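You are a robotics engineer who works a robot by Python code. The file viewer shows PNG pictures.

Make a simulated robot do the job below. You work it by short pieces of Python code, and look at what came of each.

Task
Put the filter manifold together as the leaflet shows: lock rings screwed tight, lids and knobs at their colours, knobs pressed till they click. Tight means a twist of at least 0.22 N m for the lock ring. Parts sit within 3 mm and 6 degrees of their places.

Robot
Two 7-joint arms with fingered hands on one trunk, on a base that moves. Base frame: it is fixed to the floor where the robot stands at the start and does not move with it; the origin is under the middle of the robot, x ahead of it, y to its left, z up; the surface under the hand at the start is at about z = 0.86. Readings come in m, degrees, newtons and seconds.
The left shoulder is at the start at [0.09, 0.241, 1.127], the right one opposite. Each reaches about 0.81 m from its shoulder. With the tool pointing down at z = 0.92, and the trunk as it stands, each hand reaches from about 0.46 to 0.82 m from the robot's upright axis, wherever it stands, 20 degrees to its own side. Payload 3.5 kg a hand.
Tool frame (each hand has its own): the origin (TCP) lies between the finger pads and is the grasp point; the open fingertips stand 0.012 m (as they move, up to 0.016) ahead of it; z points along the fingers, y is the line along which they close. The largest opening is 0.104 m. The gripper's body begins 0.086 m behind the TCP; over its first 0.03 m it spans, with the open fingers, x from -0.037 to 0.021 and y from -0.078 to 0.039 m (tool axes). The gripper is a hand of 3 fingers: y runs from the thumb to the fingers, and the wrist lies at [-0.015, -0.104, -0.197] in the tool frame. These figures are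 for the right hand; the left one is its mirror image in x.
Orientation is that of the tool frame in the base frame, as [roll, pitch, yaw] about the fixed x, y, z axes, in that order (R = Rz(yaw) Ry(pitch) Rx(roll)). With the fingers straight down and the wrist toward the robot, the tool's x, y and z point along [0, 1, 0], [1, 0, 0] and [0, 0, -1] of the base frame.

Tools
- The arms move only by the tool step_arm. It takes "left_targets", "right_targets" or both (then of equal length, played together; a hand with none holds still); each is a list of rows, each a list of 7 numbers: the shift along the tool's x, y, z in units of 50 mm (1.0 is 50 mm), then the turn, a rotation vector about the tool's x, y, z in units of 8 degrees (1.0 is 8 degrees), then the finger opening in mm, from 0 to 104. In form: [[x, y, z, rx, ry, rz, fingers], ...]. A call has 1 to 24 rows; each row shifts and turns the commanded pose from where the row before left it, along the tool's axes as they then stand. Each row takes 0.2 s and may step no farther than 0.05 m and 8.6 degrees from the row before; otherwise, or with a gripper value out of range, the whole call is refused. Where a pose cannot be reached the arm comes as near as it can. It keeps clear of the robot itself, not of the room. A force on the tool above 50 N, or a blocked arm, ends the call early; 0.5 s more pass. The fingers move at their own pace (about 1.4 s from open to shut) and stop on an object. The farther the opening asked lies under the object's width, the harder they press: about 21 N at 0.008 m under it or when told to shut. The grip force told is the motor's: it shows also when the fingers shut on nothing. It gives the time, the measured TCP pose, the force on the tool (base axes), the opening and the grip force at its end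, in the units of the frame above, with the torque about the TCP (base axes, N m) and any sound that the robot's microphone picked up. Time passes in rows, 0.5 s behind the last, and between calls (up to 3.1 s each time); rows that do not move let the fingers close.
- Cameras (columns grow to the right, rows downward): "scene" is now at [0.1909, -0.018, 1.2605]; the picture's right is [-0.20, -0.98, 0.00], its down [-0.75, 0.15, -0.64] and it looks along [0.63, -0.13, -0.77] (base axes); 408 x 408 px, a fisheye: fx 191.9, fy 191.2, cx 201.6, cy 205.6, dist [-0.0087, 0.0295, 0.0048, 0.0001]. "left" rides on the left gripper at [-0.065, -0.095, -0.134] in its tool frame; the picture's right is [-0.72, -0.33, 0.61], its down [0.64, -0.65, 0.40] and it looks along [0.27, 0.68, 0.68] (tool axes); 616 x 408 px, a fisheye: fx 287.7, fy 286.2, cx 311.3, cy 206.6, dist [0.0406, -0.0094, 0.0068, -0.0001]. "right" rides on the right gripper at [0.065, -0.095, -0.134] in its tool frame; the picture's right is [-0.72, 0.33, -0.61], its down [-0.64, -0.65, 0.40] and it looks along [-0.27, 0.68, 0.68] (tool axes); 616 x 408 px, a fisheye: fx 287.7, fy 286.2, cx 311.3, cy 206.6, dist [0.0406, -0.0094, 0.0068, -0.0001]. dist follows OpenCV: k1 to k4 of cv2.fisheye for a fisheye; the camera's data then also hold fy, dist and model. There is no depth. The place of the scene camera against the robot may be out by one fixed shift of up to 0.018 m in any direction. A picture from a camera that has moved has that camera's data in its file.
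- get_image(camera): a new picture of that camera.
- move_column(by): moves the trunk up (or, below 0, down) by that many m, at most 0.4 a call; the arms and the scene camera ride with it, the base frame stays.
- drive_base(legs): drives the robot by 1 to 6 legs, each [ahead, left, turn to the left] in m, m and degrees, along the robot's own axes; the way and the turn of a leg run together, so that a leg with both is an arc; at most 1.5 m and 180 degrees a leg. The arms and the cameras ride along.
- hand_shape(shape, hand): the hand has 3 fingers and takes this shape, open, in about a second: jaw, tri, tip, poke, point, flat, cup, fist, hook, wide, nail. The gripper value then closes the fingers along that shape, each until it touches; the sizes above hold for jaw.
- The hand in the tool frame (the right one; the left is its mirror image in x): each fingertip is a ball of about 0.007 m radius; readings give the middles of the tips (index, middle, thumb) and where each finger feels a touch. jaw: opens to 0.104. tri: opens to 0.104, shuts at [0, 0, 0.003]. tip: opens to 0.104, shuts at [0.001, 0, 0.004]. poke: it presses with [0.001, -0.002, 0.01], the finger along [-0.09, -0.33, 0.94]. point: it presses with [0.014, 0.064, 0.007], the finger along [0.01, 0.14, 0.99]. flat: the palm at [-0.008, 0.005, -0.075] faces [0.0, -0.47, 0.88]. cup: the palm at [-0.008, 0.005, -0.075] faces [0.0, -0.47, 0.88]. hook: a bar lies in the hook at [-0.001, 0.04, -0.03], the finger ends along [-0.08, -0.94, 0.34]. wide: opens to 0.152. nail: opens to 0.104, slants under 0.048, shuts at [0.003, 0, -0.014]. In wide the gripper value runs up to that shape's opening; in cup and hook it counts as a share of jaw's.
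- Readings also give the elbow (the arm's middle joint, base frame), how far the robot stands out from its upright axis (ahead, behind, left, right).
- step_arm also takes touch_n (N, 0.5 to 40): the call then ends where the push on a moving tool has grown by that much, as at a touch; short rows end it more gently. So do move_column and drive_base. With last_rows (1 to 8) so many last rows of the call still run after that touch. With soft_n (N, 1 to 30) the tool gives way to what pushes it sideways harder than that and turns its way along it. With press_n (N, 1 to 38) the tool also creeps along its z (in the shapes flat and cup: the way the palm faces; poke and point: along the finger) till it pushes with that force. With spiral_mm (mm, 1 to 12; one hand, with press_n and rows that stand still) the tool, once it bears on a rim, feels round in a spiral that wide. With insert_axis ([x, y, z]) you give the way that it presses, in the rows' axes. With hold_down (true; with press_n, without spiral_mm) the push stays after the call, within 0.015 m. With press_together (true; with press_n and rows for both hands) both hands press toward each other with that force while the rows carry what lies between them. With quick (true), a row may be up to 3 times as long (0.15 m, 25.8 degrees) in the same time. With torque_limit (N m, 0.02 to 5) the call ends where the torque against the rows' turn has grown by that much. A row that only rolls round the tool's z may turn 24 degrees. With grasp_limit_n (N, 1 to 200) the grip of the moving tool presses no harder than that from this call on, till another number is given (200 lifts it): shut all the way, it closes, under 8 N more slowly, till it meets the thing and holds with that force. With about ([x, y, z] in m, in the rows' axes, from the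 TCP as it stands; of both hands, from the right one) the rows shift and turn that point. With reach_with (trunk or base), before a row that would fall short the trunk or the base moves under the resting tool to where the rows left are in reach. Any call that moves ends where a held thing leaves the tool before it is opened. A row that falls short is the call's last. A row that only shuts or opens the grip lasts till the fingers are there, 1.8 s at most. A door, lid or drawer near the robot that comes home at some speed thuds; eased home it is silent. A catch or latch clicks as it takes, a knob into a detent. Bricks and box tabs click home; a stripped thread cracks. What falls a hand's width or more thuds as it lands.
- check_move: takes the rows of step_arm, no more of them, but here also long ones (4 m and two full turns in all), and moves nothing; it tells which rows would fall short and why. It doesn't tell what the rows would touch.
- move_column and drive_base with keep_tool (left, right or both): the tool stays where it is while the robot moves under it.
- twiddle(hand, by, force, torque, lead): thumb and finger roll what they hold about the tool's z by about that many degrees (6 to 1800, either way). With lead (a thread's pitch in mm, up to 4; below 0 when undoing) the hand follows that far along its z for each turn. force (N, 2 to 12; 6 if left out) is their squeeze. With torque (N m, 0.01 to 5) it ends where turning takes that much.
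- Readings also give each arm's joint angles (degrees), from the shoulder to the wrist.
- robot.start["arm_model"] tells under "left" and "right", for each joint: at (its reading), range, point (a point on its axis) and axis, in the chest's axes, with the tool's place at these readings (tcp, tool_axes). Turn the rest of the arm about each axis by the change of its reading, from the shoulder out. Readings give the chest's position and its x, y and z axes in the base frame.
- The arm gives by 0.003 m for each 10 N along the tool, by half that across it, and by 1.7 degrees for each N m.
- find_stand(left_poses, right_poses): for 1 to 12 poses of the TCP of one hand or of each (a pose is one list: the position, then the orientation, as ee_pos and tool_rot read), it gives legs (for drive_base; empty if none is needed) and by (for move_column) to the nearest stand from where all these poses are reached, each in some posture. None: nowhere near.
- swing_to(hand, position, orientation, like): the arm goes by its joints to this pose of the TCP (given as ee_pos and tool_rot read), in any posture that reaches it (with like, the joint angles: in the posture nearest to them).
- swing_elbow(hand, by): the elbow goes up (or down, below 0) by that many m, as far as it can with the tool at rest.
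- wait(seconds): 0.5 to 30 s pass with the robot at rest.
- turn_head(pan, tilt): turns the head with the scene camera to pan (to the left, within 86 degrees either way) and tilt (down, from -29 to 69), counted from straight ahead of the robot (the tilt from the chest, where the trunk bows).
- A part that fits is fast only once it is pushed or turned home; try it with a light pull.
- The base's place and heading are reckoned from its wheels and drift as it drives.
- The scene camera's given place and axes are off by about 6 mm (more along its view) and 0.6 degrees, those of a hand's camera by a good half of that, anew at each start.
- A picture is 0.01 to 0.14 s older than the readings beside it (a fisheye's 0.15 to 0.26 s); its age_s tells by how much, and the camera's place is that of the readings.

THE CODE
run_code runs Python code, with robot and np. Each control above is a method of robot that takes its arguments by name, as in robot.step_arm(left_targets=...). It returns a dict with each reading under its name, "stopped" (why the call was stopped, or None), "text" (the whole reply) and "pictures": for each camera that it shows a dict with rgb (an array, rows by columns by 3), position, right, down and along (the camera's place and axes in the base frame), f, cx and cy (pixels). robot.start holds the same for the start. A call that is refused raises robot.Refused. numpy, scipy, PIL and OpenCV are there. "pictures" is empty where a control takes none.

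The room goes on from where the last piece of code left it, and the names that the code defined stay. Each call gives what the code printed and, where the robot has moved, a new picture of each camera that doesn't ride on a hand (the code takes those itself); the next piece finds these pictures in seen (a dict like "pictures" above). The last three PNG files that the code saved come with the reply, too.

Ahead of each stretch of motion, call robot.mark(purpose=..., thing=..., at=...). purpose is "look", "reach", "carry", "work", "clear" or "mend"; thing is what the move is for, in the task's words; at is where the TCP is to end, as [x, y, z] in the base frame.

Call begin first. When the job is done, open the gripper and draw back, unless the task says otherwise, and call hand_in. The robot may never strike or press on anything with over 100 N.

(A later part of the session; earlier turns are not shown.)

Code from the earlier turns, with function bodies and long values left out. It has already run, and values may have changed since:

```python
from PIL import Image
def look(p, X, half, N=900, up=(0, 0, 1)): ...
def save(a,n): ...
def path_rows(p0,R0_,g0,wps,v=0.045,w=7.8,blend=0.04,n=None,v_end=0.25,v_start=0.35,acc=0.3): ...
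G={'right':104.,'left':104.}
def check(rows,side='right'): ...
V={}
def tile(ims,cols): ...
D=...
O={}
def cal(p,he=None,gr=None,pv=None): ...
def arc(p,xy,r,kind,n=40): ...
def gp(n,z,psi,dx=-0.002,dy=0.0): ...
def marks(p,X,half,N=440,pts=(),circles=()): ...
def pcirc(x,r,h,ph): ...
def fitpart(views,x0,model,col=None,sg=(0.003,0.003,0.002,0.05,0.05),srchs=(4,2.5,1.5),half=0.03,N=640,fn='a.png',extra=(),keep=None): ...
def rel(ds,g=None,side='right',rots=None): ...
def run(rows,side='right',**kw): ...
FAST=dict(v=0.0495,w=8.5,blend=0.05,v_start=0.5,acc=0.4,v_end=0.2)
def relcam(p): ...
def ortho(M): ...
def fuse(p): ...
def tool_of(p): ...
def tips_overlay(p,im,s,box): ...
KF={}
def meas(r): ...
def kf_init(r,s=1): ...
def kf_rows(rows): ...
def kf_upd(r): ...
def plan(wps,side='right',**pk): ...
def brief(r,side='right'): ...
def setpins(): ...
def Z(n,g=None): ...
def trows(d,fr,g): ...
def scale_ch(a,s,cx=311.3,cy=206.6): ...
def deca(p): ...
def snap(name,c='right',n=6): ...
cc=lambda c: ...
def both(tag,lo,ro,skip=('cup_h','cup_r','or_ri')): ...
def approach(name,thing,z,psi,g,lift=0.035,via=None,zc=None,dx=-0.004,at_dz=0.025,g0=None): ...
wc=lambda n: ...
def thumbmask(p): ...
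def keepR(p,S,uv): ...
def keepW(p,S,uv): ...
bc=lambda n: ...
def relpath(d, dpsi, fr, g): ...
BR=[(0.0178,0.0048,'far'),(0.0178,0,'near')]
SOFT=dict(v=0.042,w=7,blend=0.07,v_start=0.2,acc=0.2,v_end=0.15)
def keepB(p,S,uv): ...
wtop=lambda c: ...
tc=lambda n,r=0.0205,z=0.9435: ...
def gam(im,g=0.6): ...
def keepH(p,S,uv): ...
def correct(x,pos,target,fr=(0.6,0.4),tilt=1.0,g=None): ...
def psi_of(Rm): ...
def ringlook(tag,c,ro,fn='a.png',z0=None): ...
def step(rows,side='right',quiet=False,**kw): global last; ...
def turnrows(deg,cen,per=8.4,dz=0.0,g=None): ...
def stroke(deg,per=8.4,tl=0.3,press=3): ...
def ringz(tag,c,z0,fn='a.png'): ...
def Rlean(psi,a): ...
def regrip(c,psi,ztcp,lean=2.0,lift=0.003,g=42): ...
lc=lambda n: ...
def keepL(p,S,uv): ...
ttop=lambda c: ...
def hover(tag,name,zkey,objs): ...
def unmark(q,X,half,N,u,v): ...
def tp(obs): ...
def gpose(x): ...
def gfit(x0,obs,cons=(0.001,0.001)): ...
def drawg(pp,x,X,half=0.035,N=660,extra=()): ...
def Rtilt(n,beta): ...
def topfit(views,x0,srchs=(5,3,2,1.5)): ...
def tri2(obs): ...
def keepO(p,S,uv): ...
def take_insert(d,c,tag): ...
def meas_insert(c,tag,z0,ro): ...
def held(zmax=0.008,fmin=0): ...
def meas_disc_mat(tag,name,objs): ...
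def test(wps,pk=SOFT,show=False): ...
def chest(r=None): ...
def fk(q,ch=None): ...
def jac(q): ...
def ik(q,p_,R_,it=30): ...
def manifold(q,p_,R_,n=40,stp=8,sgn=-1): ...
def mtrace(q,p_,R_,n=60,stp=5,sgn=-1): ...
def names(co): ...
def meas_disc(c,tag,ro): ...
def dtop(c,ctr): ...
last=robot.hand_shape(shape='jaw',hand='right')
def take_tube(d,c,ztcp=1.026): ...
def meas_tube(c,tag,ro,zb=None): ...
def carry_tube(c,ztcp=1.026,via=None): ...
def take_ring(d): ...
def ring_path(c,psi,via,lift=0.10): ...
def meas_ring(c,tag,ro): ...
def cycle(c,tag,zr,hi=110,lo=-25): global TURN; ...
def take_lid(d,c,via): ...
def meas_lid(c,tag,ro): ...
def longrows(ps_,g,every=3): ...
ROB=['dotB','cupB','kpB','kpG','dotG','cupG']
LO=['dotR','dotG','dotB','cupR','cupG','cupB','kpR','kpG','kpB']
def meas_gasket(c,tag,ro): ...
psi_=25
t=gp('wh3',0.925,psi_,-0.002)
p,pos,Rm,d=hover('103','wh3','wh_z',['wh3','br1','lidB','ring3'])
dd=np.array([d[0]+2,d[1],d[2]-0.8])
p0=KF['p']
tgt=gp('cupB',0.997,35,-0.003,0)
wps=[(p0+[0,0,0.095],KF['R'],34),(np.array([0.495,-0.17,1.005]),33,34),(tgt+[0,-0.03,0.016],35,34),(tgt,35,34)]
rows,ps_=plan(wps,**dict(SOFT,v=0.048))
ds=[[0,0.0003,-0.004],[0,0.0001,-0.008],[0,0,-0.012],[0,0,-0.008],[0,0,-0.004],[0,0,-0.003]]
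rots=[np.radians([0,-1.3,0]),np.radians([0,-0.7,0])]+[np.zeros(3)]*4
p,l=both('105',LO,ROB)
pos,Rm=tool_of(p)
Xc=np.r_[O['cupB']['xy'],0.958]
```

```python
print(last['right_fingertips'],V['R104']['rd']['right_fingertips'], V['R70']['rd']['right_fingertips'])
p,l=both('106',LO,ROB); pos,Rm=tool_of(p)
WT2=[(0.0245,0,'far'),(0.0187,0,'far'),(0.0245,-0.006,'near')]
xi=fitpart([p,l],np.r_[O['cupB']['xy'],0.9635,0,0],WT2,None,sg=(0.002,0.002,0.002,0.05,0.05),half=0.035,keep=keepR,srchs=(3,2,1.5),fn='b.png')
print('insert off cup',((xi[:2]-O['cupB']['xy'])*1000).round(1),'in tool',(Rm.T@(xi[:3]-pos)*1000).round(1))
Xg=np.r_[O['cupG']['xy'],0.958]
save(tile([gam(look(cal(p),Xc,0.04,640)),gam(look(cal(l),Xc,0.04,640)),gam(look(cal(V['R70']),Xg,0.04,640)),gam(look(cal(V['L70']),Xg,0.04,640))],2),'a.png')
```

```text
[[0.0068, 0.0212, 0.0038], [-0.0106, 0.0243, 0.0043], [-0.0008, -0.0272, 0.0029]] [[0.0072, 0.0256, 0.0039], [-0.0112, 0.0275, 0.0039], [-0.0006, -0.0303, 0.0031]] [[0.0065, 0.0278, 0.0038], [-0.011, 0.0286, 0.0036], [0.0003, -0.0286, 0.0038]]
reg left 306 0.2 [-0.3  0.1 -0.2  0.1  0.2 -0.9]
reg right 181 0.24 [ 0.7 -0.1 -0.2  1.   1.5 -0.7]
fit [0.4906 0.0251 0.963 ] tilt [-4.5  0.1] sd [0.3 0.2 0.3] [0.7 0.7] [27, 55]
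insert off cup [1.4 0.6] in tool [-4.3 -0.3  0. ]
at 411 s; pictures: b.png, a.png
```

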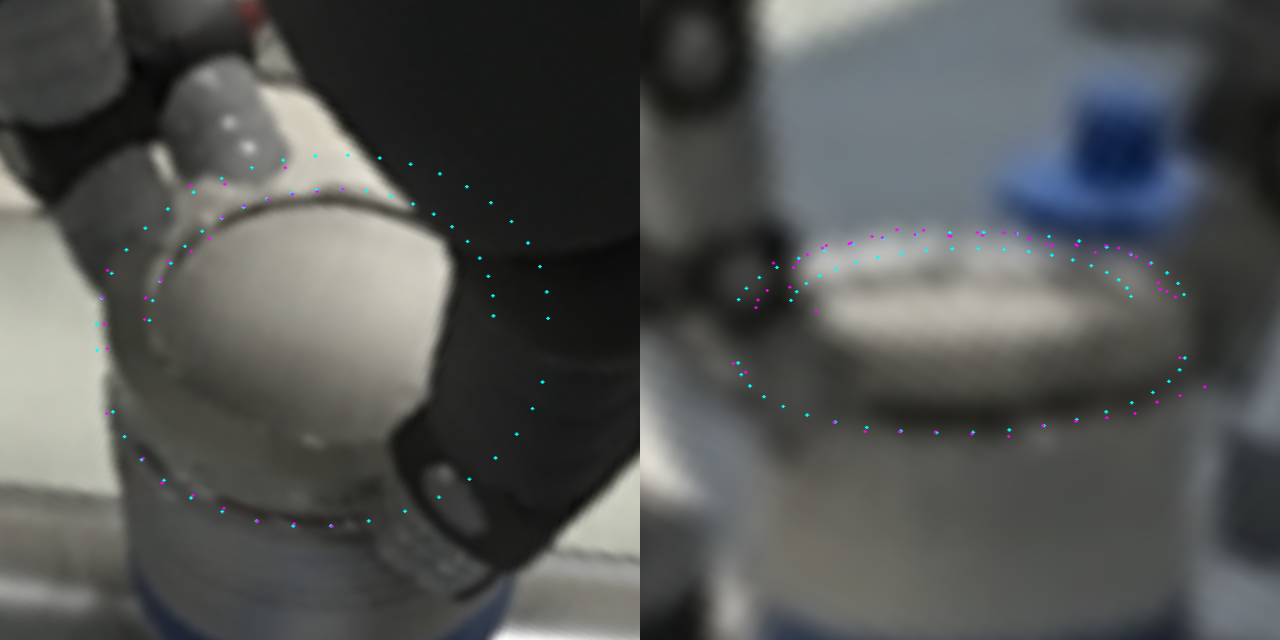

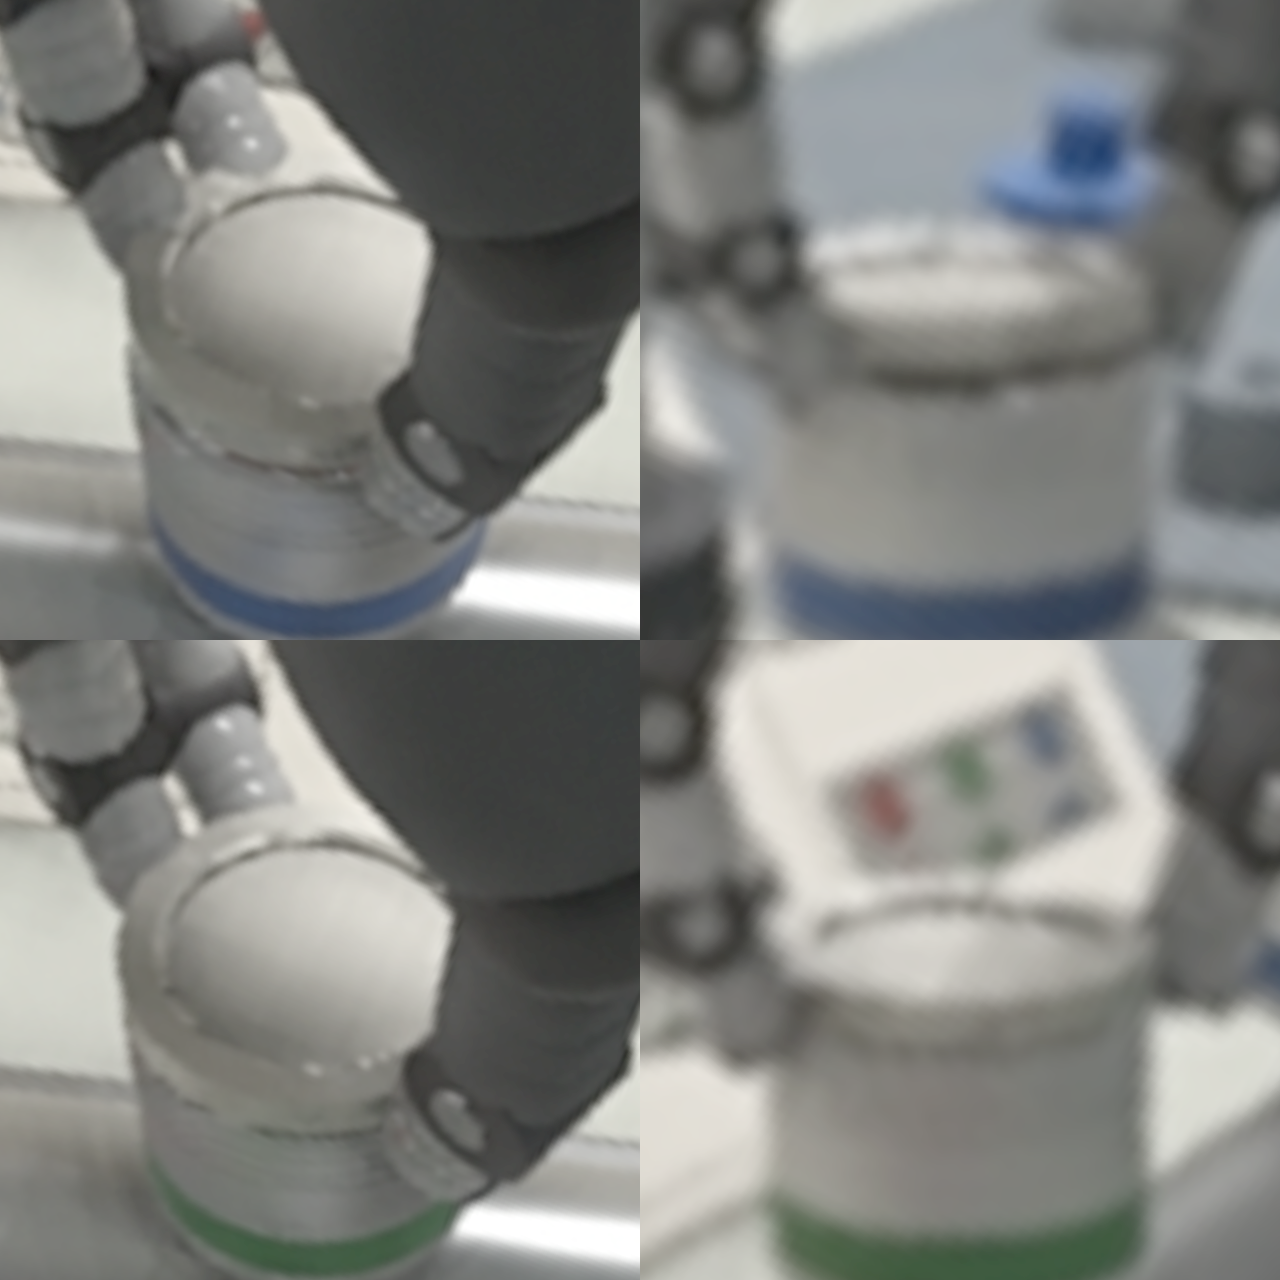

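```python
robot.mark(purpose='clear',thing='white insert',at=KF['p'].tolist())
step([[0,0,0,0,0,0,58]]+Z(1,58))
p,l=both('107',LO,ROB); pos,Rm=tool_of(p)
xi=fitpart([p,l],np.r_[O['cupB']['xy'],0.9615,0,0],WT2,None,sg=(0.002,0.002,0.002,0.03,0.03),half=0.035,keep=keepR,srchs=(3,2,1.5),fn='b.png')
print('insert off cup',((xi[:2]-O['cupB']['xy'])*1000).round(1),'in tool',(Rm.T@(xi[:3]-pos)*1000).round(1))
save(tile([gam(look(cal(p),Xc,0.04,640)),gam(look(cal(l),Xc,0.04,640)),gam(look(cal(V['R71']),Xg,0.04,640)),gam(look(cal(V['L71']),Xg,0.04,640))],2),'a.png')
```

```text
t=412.3 right p=[0.4876, 0.027, 0.9633] rpy=[178.6, 0.9, 125.2] F=[0.2, -0.18, 0.33] M=[-0.01, -0.01, 0.0] w=0.0562 gf=0.1 stop=None
    {"right joints allow a turn about the tool's z of": [50.0, -220.0]} touch None q [47.4, 44.3, -67.7, 126.3, 27.6, -72.9, 49.9]
    off cmd [-0.3  0.1 -0.2] [ 0.05  0.08 -0.04]
reg left 308 0.18 [-0.5  0.  -0.1 -0.  -0.1 -0.9]
reg right 182 0.25 [ 0.5 -0.2 -0.2  0.3  1.7  0.2]
fit [0.4864 0.0227 0.9647] tilt [3.5 0.8] sd [0.3 0.2 0.3] [0.7 0.6] [31, 54]
insert off cup [-2.8 -1.9] in tool [-4.1 -4.8 -1.9]
at 412 s; pictures: scene, b.png, a.png
```

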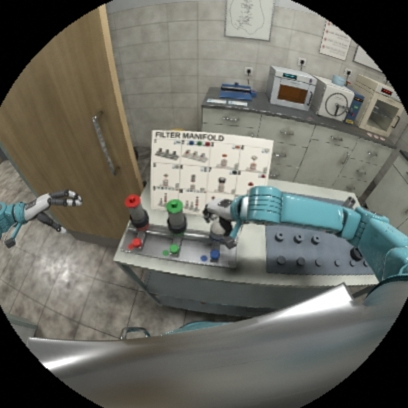

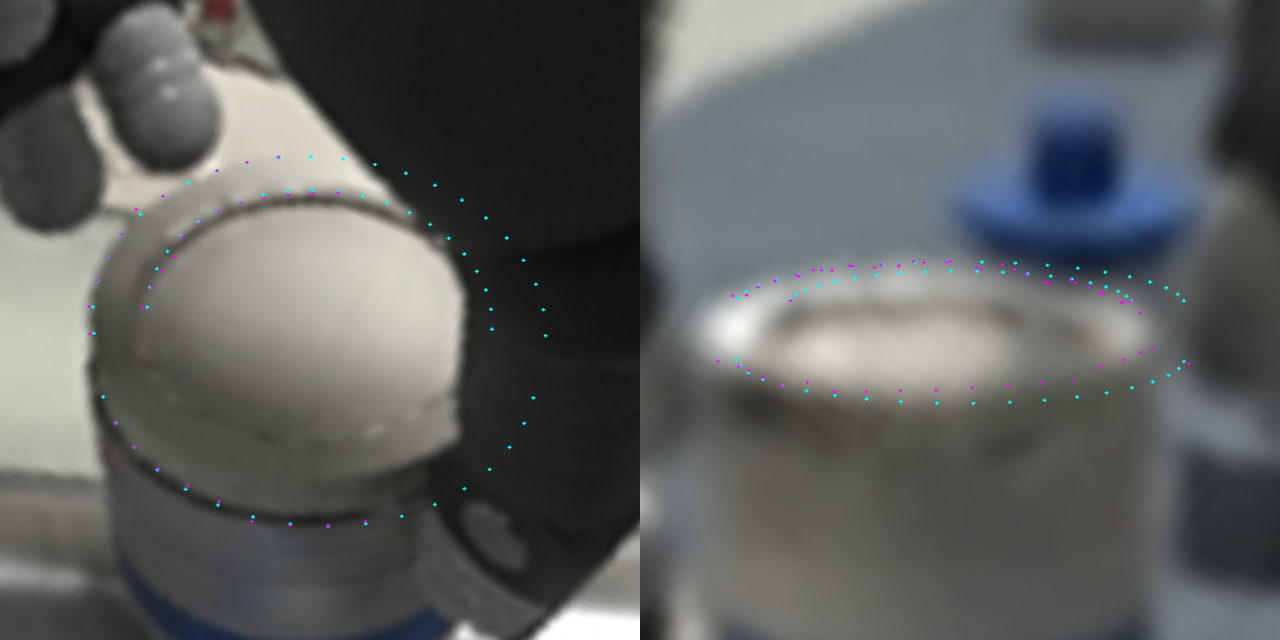

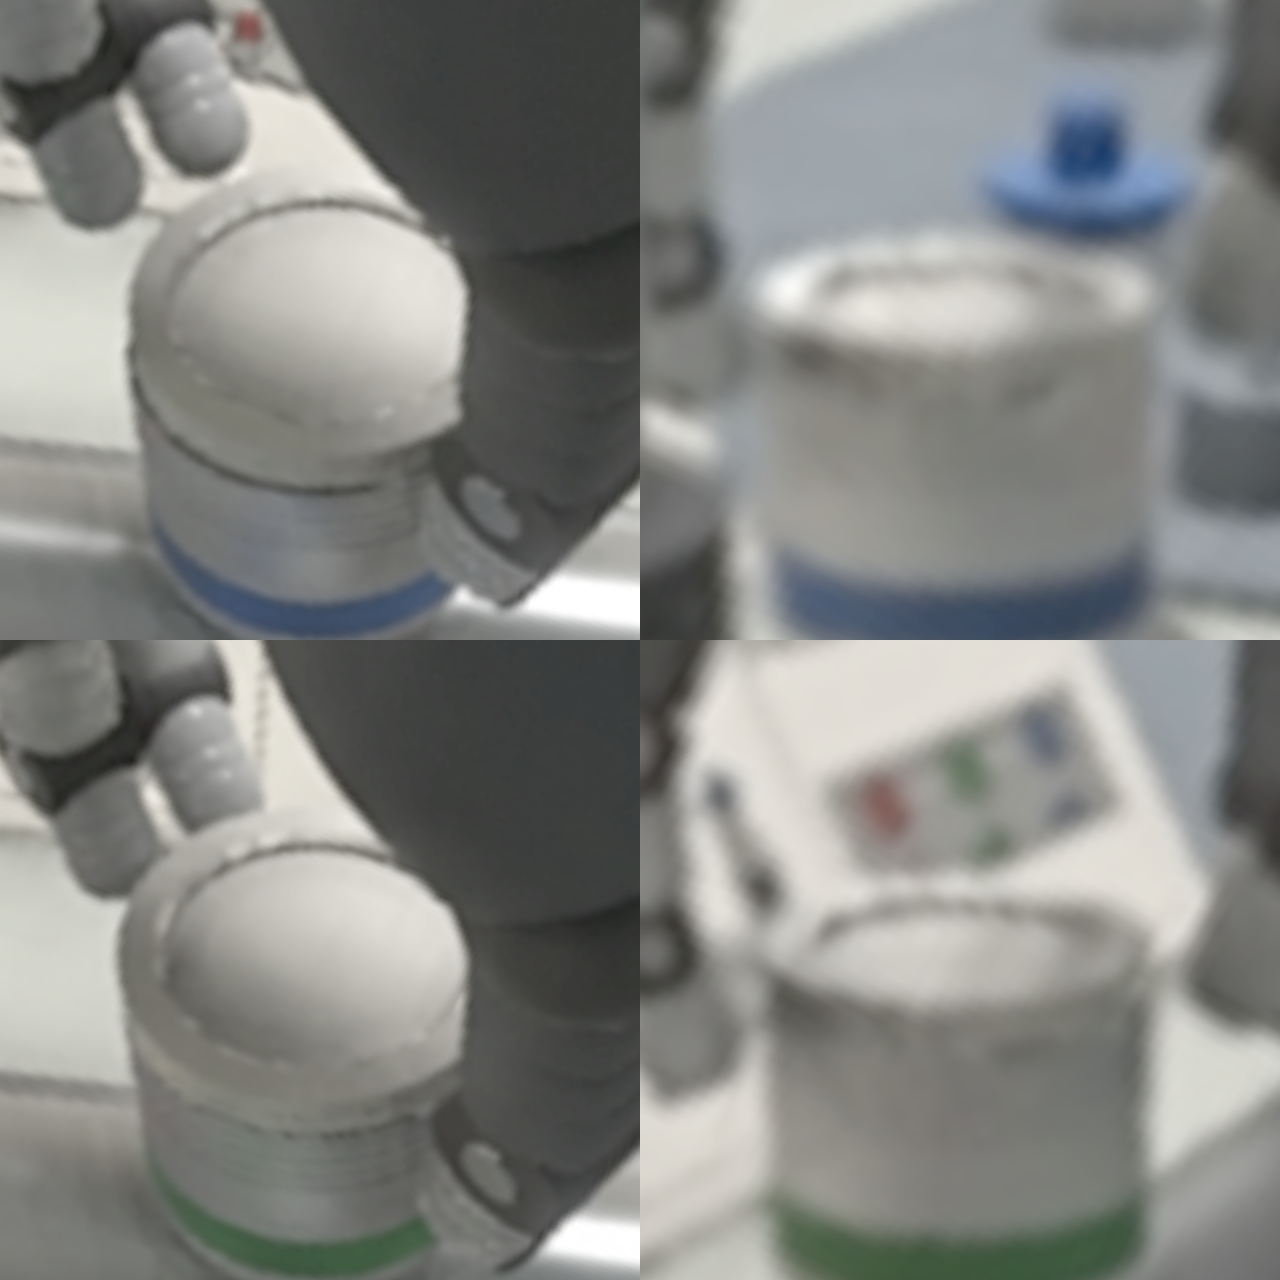

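```python
def keepT(p,S,uv):
    k=keepR(p,S,uv)
    return k if p['cam']=='right' else k&(S[:,1]==0)&(S[:,0]==0.0245)
WT3=[(0.0245,0,'far'),(0.0187,0,'far'),(0.0245,-0.006,'near'),(0.0245,0,'near')]
for vv,c_,fn in [([V['R107'],V['L107']],'B','a.png'),([V['R71'],V['L71']],'G','b.png')]:
    xi=fitpart(vv,np.r_[O['cup'+c_]['xy'],0.961,0,0],WT3,None,sg=(0.001,0.001,0.001,0.02,0.02),half=0.035,keep=lambda p,S,uv: keepT(p,S,uv)&~((p['cam']=='right')&(np.arange(len(S))>=len(S)-len(arc(cal(p),O['cup'+c_]['xy'],0.0245,'near',40)))),srchs=(1.5,1.2),fn=fn)
    print(c_,'insert off cup',((xi[:2]-O['cup'+c_]['xy'])*1000).round(1))
```

```text
fit [0.4889 0.0239 0.9617] tilt [-1. -1.] sd [0.2 0.2 0.2] [0.6 0.5] [32, 39]
B insert off cup [-0.3 -0.6]
fit [0.5108 0.1481 0.9611] tilt [0.2 0.3] sd [0.2 0.1 0.2] [0.6 0.5] [31, 38]
G insert off cup [0.6 0.6]
at 412 s; pictures: a.png, b.png
```

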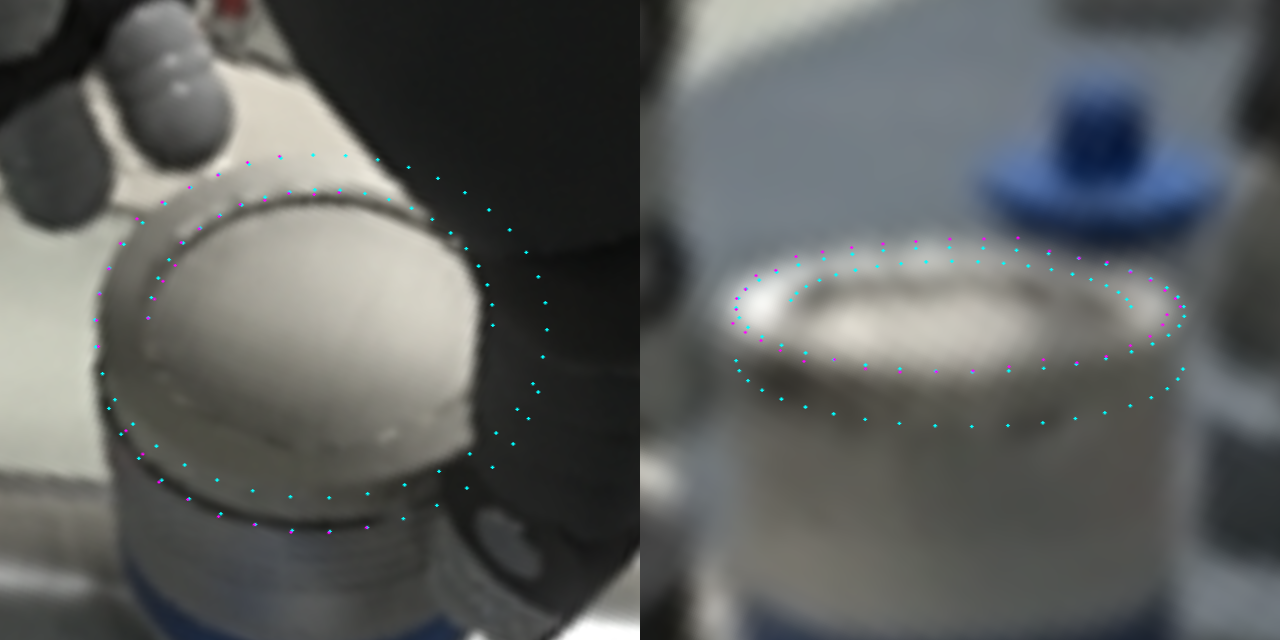

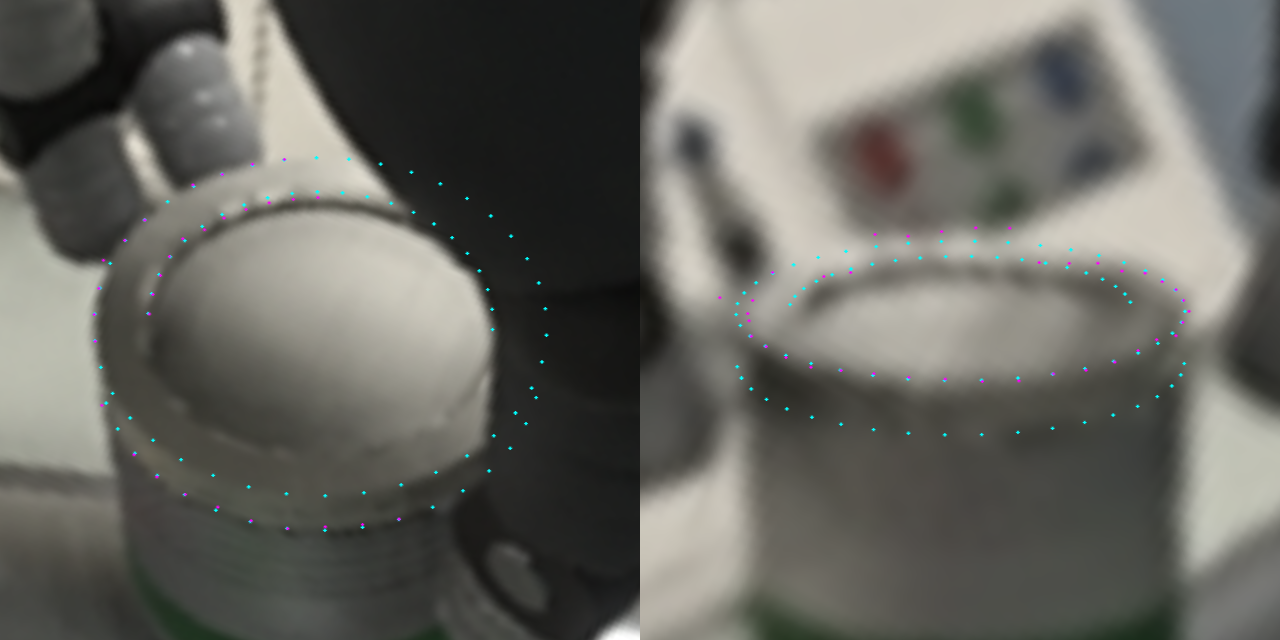

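```python
CI=np.array([0.4892,0.0239]); psi_=-8
t=gp('br1',0.93,psi_,0.0028)+[0,-0.004,0]
wps=[(KF['p']+[0,0,0.035],KF['R'],58),(np.array([0.525,-0.21,0.995]),0,80),(t+[-0.012,-0.012,0.03],psi_,100),(t,psi_,100)]
rows,ps_=plan(wps,**dict(FAST,v_start=0.35,blend=0.04))
for p_,R_ in ps_: print(p_.round(3),round(psi_of(R_)),end=' ')
print()
robot.mark(purpose='reach',thing='brass disc',at=gp('br1',0.859,psi_,0.0028).tolist())
run(rows)
last=robot.hand_shape(shape='nail',hand='right'); G['right']=104; brief(last)
p,pos,Rm,d=hover('108','br1','br_z',['br1','lidB'])
x=fitpart([p],np.r_[O['br1']['xy'],D['mat'],0,0],BR,None,sg=(0.003,0.003,0.0005,0.005,0.005),half=0.035,keep=keepB)
dB=Rm.T@(x[:3]-pos)*1000; print('disc bottom in tool',dB.round(1))
save(tile([look(cal(snap('S108','scene')),np.array([0.62,-0.18,0.95]),0.15,700),np.array(Image.open('a.png'))],2),'a.png')
```

```text
[0.488 0.028 0.979] 35 [0.492 0.007 0.996] 34 [ 0.497 -0.03   0.997] 27 [ 0.504 -0.074  0.997] 20 [ 0.511 -0.118  0.996] 14 [ 0.518 -0.162  0.996] 7 [ 0.529 -0.197  0.993] 0 [ 0.565 -0.216  0.978] -4 [ 0.605 -0.219  0.958] -8 [ 0.62  -0.214  0.938] -8 [ 0.623 -0.21   0.93 ] -8 
t=415.0 right p=[0.6208, -0.2092, 0.9301] rpy=[179.9, 0.1, 82.0] F=[-0.4, 0.6, 1.0] M=[0.01, 0.03, -0.03] w=0.0958 gf=0.1 stop=None
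    {"right joints allow a turn about the tool's z of": [140.0, -130.0]} touch None q [42.0, 60.9, -55.6, 102.2, 32.0, -62.6, 63.8]
    off cmd [-0.9  1.9 -0.2] [-0.04 -0.05 -0.02]
t=415.9 right p=[0.6211, -0.2088, 0.9303] rpy=[179.9, 0.1, 82.0] F=[0.8, 0.5, -0.3] M=[-0.01, -0.02, -0.02] w=0.0951 gf=0.0 stop=None
    {} touch None q [42.0, 60.9, -55.6, 102.3, 31.9, -62.7, 63.8]
reg right 51 0.32 [ 0.7  0.6  0.5  1.1 -1.4 -0.3]
br1 in tool [ 3.4 -0.3 60.3]
fit [ 0.6214 -0.2032  0.8666] tilt [-0. -0.] sd [0.3 0.2 0.5] [0.3 0.3] [35]
disc bottom in tool [ 3.7 -1.9 64.6]
at 418 s; pictures: scene, b.png, a.png
```

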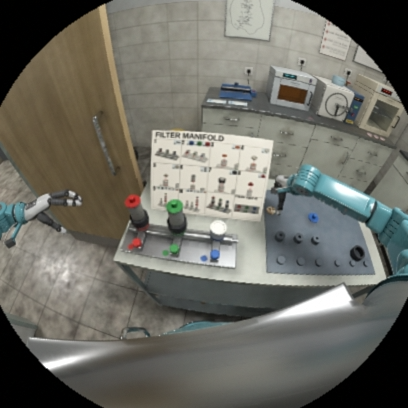

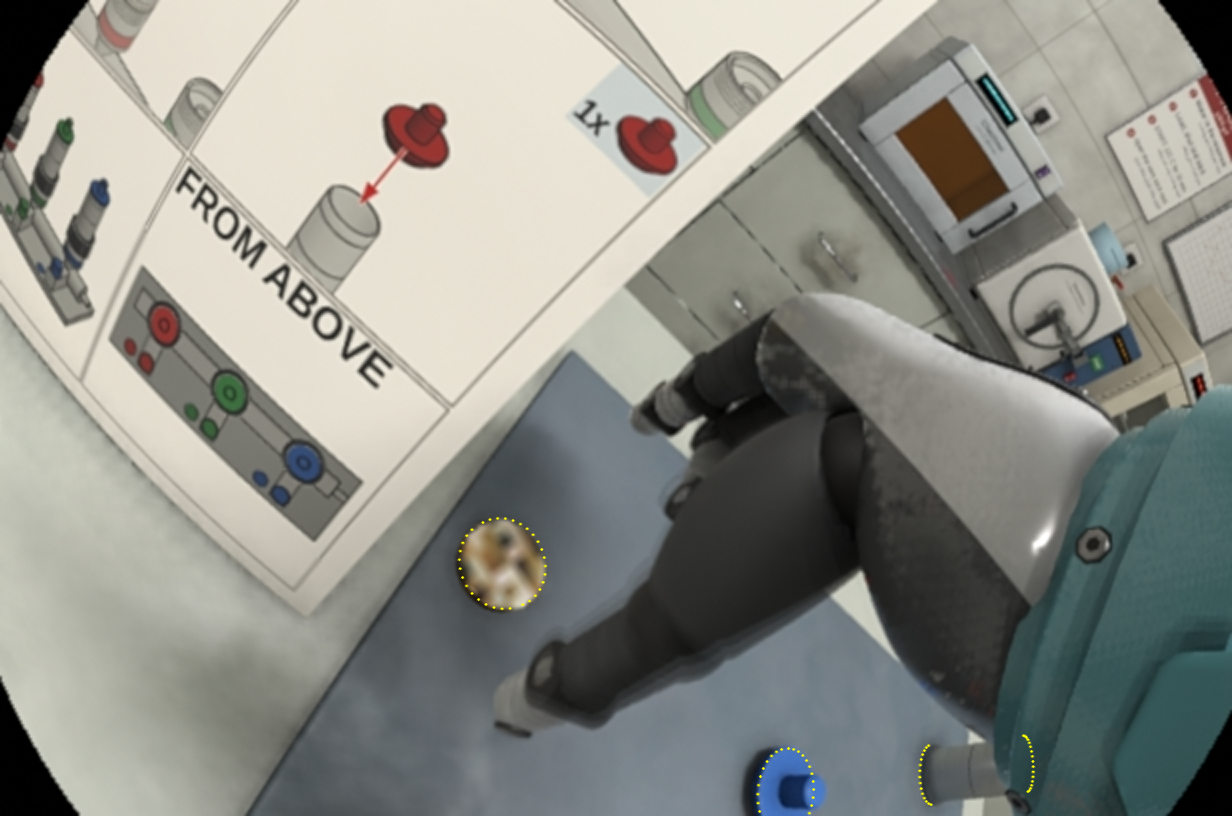

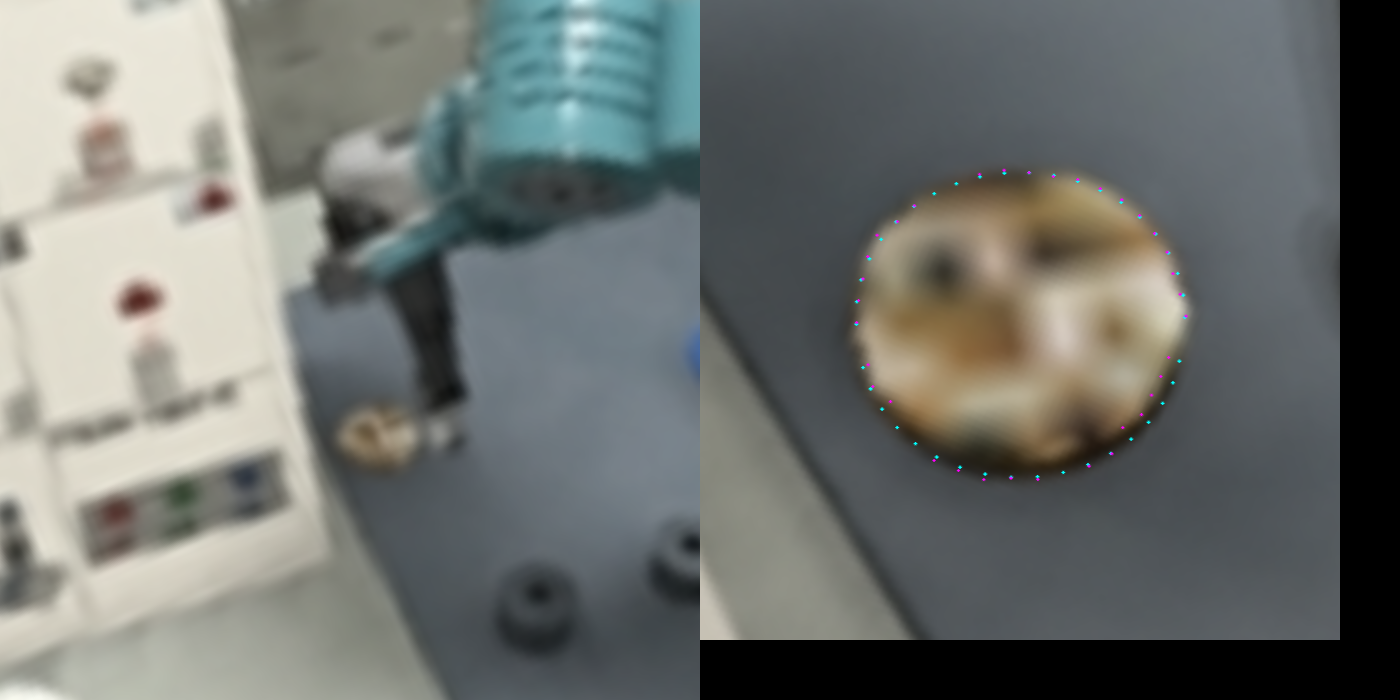

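```python
O['br1']['xy']=x[:2].copy()
dd=np.array([dB[0]-2.8,dB[1],64.0+4.0])
robot.mark(purpose='reach',thing='brass disc',at=(pos+Rm@(dd+[0,0,2.5])/1000).tolist())
fr=np.array([8,12,12,12,12,8,3.]); fr/=fr.sum()
run(trows(dd,fr,46)+Z(2,46))
p,pos,Rm,x,dB=meas_disc_mat('109','br1',['br1','lidB'])
print(pos, KF['p'])
save(tile([p['rgb'].astype(np.uint8),np.array(Image.open('a.png'))],2),'a.png')
```

```text
t=420.5 right p=[0.6199, -0.2079, 0.8611] rpy=[179.9, 0.1, 82.0] F=[-0.07, 0.1, 0.14] M=[0.0, 0.03, 0.0] w=0.0451 gf=0.2 stop=None
    {"right joints allow a turn about the tool's z of": [120.0, -30.0]} touch None q [38.3, 56.2, -59.3, 93.4, 25.1, -54.4, 67.0]
    off cmd [ 0.3  0.1 -0.1] [-0.06 -0.1  -0.  ]
reg right 29 0.22 [ 0.7 -0.5  0.2  0.2 -0.8 -0.3]
fit [ 0.6213 -0.2029  0.8668] tilt [-0.1 -0.1] sd [0.3 0.3 0.4] [0.3 0.3] [29]
disc bottom in tool [ 4.8 -1.1 -4.8] [[0.0003, 0.0304, -0.0139], [-0.0087, -0.0044, -0.0472], [0.0011, -0.0298, -0.0152]]
[ 0.62167368 -0.20785635  0.86200402] [ 0.62044347 -0.20814241  0.86185913]
at 421 s; pictures: scene, a.png
```

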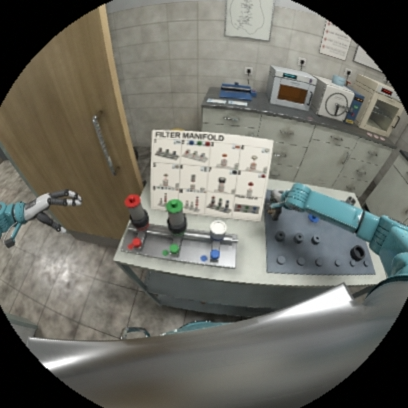

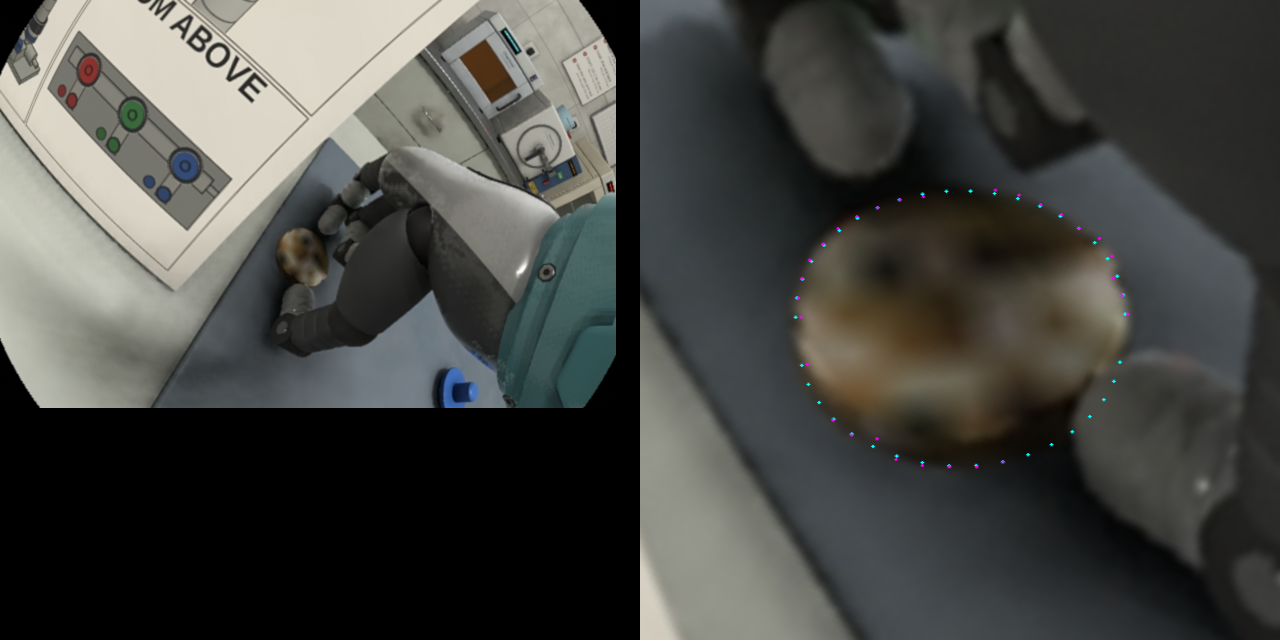

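```python
robot.mark(purpose='reach',thing='brass disc',at=(pos+Rm@[0.002,-0.001,0.003]).tolist())
step(trows([dB[0]-2.7,dB[1]+0.1,0.5],[0.7,0.3],46)+Z(5,46),press_n=3)
step(Z(8,0),press_n=3,grasp_limit_n=6)
p,pos,Rm,x,dB=meas_disc_mat('110','br1',['br1','lidB'])
p0=KF['p'].copy(); tgt=gp('cupB',0.968,35,0.002,0)+np.r_[CI-O['cupB']['xy'],0]
pre=trows([0,0,-15],[0.2,0.33,0.47],0)
rows,ps_=path_rows(p0+[0,0,0.015],KF['R'],0,[(p0+[-0.005,-0.003,0.05],-8,0),(np.array([0.515,-0.18,0.955]),8,0),(tgt+[0.003,-0.06,0.012],35,0),(tgt+[0,-0.015,0.009],35,0),(tgt,35,0)],**dict(SOFT,blend=0.05,v_start=0.28))
rows=pre+rows; print(len(rows)); print(check(rows))
for p_,R_ in ps_: print(p_.round(3),round(psi_of(R_)),end=' ')
```

```text
t=422.2 right p=[0.6208, -0.2066, 0.8589] rpy=[179.8, 0.1, 82.0] F=[-0.13, -0.52, 3.3] M=[0.01, 0.02, 0.01] w=0.0457 gf=0.2 stop=None
    {"right joints allow a turn about the tool's z of": [120.0, -30.0]} touch [[0.0039, 0.0275, -0.0059], None, [-0.0016, -0.0258, -0.0056]] q [38.1, 55.8, -59.3, 93.1, 24.7, -54.4, 67.2]
t=424.3 right p=[0.62, -0.2069, 0.8593] rpy=[179.9, 0.1, 82.0] F=[-0.04, -0.58, 2.98] M=[0.04, 0.01, 0.04] w=0.0304 gf=6.0 stop=None
    {"right joints allow a turn about the tool's z of": [120.0, -30.0]} touch [[0.0025, 0.0173, -0.0119], None, [0.0031, -0.0192, -0.0115]] q [38.0, 55.8, -59.3, 93.1, 24.6, -54.3, 67.2]
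reg right 27 0.2 [ 0.2  0.8 -0.   0.1 -0.   0.9]
fit [ 0.6205 -0.2025  0.8664] tilt [ 0.1 -0. ] sd [0.4 0.3 0.4] [0.3 0.3] [26]
disc bottom in tool [ 2.5 -0.  -7.1] [[0.0023, 0.0204, -0.014], [-0.0088, -0.0029, -0.0565], [0.0017, -0.0237, -0.0152]]
16
every row is in reach
[ 0.618 -0.207  0.885] -8 [ 0.61  -0.206  0.903] -8 [ 0.592 -0.202  0.918] -5 [ 0.56  -0.193  0.934] 1 [ 0.527 -0.175  0.95 ] 7 [ 0.511 -0.149  0.96 ] 14 [ 0.505 -0.113  0.967] 21 [ 0.499 -0.077  0.973] 28 [ 0.495 -0.049  0.977] 34 [ 0.492 -0.02   0.979] 35 [0.491 0.003 0.976] 35 [0.49  0.017 0.971] 35 [0.49  0.022 0.968] 35
at 424 s; pictures: scene, a.png
```

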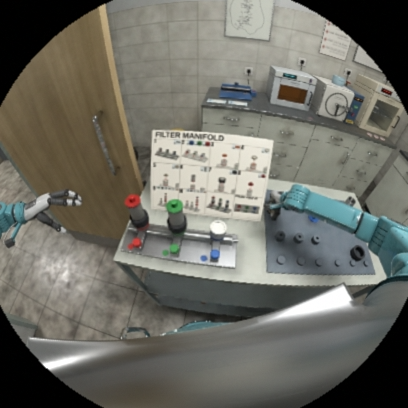

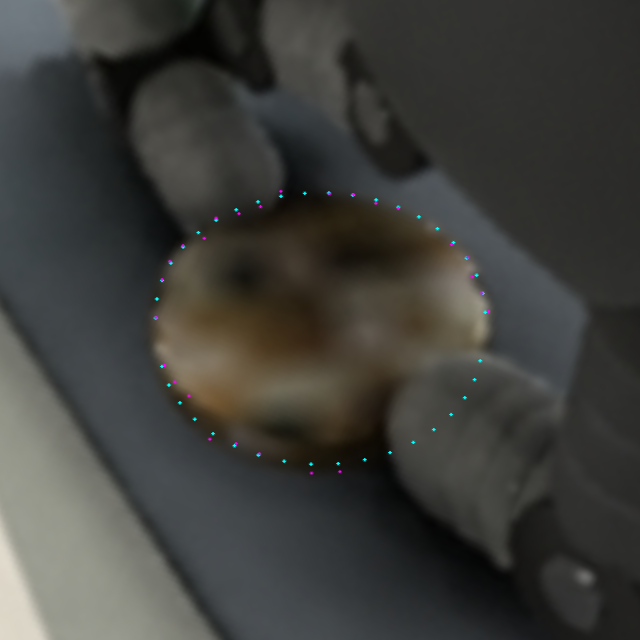

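```python
rows,ps_=path_rows(p0+[0,0,0.015],KF['R'],0,[(p0+[-0.005,-0.003,0.05],-8,0),(np.array([0.51,-0.195,0.955]),6,0),(tgt+[0.003,-0.06,0.012],35,0),(tgt+[0,-0.015,0.009],35,0),(tgt,35,0)],**dict(SOFT,blend=0.05,v_start=0.28))
rows=pre+rows
robot.mark(purpose='carry',thing='brass disc to the blue station',at=(tgt-[0,0,0.012]).tolist())
run(rows+Z(3,0))
if not last['stopped']:
    O['br1']['gone']=True
    p,l,pos,Rm,x=meas_disc('B','111',ROB); print('off insert',((x[:2]-CI)*1000).round(1))
```

```text
t=428.4 right p=[0.4926, 0.0206, 0.9675] rpy=[179.8, -0.2, 124.9] F=[0.15, 0.11, 0.11] M=[-0.01, 0.02, -0.01] w=0.0298 gf=2.9 stop=None
    {"right joints allow a turn about the tool's z of": [50.0, -220.0]} touch [[0.0051, 0.0173, -0.0072], None, [0.0051, -0.0186, -0.0075]] q [46.5, 45.1, -64.3, 126.0, 31.3, -73.2, 47.5]
    off cmd [ 1.7 -1.6 -0.6] [ 0.28 -0.05 -0.1 ]
reg left 304 0.18 [-0.4 -0.  -0.1  0.2 -0.3 -1.2]
reg right 176 0.2 [-0.3 -0.2  0.   1.   2.2 -0.4]
fit [0.4879 0.0253 0.9703] tilt [4.6 1.6] sd [0.3 0.2 0.3] [1.1 0.8] [26, 37]
off cup [-1.3  0.7] in tool [ 5.7 -1.2 -3.5]
off insert [-1.3  1.4]
at 428 s; pictures: scene, a.png
```

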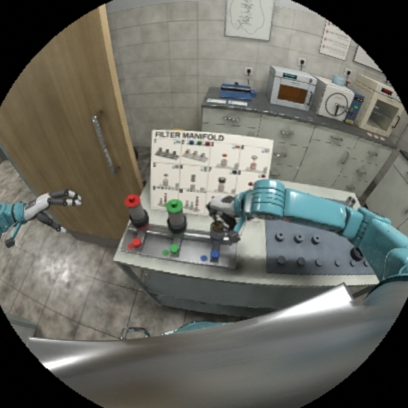

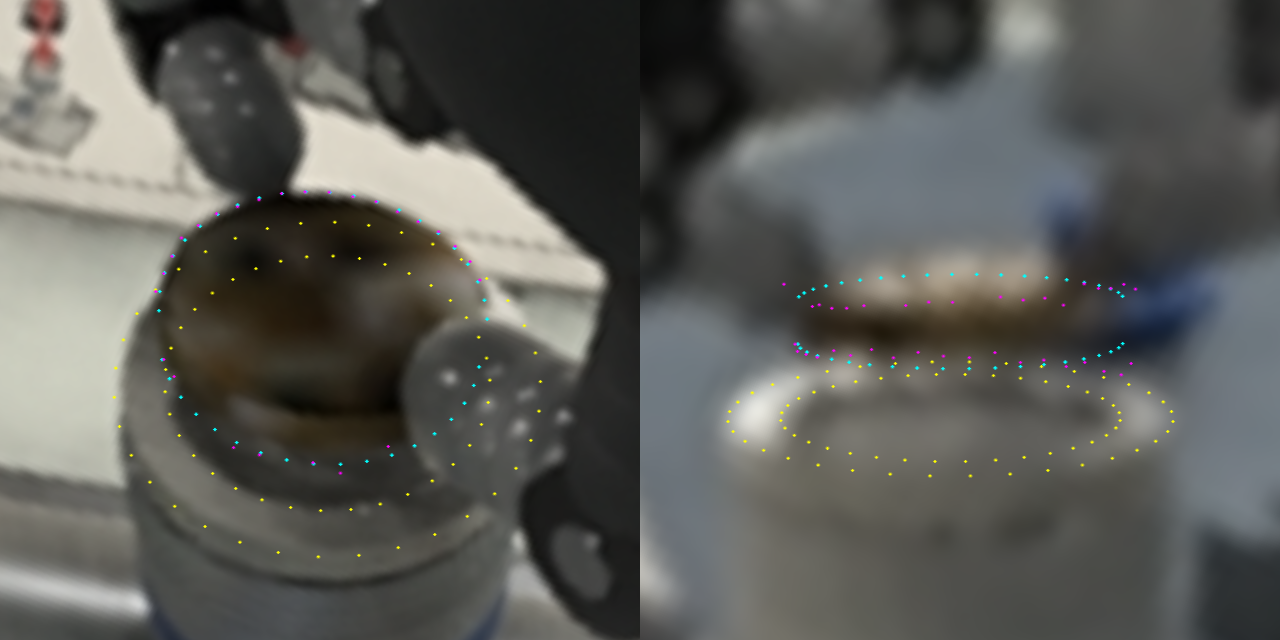

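```python
robot.mark(purpose='carry',thing='brass disc onto the blue insert',at=(pos+np.r_[CI,0.9597]-x[:3]).tolist())
step(correct(x,pos,np.r_[CI,0.9638],tilt=0,fr=(0.5,0.35,0.15))+Z(2,0))
p,l,pos,Rm,x=meas_disc('B','112',ROB); print('off insert',((x[:2]-CI)*1000).round(1), 'by tool',(((pos+Rm@[0.0058,-0.0006,-0.003])[:2]-CI)*1000).round(1))
```

```text
t=429.5 right p=[0.492, 0.0193, 0.9611] rpy=[179.7, -0.2, 124.9] F=[-0.2, -0.08, -0.23] M=[-0.01, -0.02, 0.0] w=0.0298 gf=3.4 stop=None
    {"right joints allow a turn about the tool's z of": [50.0, -220.0]} touch [[0.0046, 0.0173, -0.0078], None, [0.0049, -0.019, -0.0084]] q [45.8, 45.3, -64.6, 125.3, 30.5, -72.1, 47.3]
    off cmd [-0.  -1.2 -0.2] [ 0.19 -0.13 -0.08]
reg left 306 0.18 [-0.5 -0.1 -0.1  0.1 -0.1 -0.9]
reg right 176 0.19 [ 0.7 -0.2 -0.6  0.5  1.9  0.2]
fit [0.4894 0.0242 0.9636] tilt [4.3 2.9] sd [0.4 0.2 0.4] [1.1 0.8] [23, 34]
off cup [ 0.2 -0.4] in tool [ 5.3 -0.3 -3.2]
off insert [0.2 0.3] by tool [-0.3  0.5]
at 430 s; pictures: scene, a.png
```

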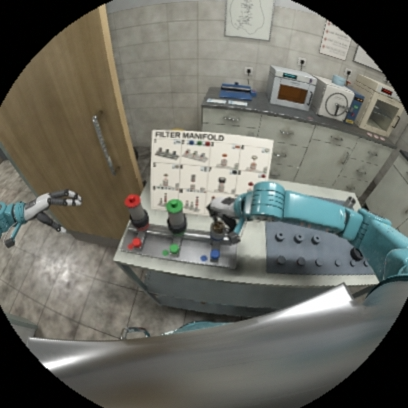

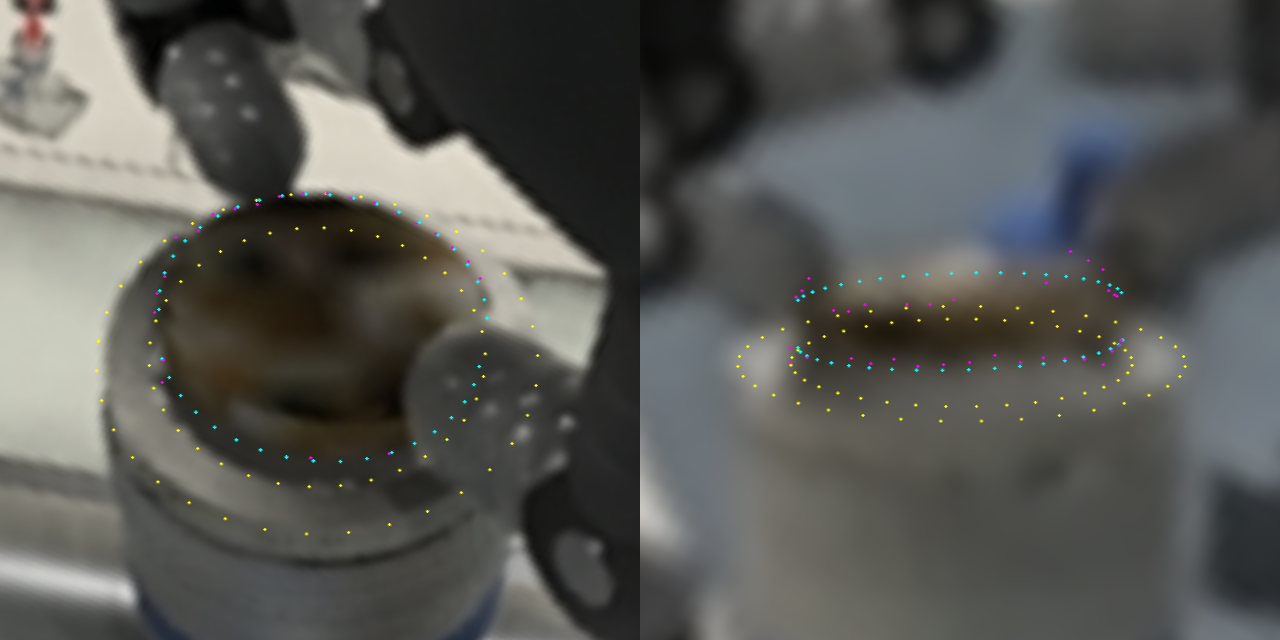

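```python
step(rel([[0,-0.0003,-0.0015],[0,0,-0.0015],[0,0,-0.0012],[0,0,-0.001],[0,0,-0.001]],0)+Z(2,0),touch_n=1.5)
p,l,pos,Rm,x=meas_disc('B','113',ROB); print('off insert',((x[:2]-CI)*1000).round(1),pos.round(4))
```

```text
t=431.3 right p=[0.4932, 0.019, 0.9563] rpy=[179.8, -0.2, 124.9] F=[-0.5, -1.5, 0.3] M=[0.02, 0.0, -0.01] w=0.0294 gf=3.3 stop=stopped in row 6 (right hand): the force on the tool changed by as much as was asked; the commanded pose now lies on the row's line, as far along as the tool got
    {"right joints allow a turn about the tool's z of": [50.0, -220.0]} touch [[0.0044, 0.0168, -0.008], None, [0.0052, -0.0188, -0.0085]] q [45.3, 45.0, -64.8, 124.7, 29.9, -71.5, 47.2]
reg left 304 0.19 [-0.5  0.  -0.1  0.2 -0.2 -0.9]
reg right 174 0.18 [ 0.5  0.3 -0.3  1.1  2.1  0.1]
fit [0.4878 0.0247 0.9615] tilt [-1.   2.7] sd [0.2 0.1 0.3] [0.8 0.6] [33, 34]
off cup [-1.4  0.2] in tool [ 6.2 -2.2 -5.7]
off insert [-1.4  0.8] [0.4931 0.0209 0.9557]
at 431 s; pictures: scene, a.png
```

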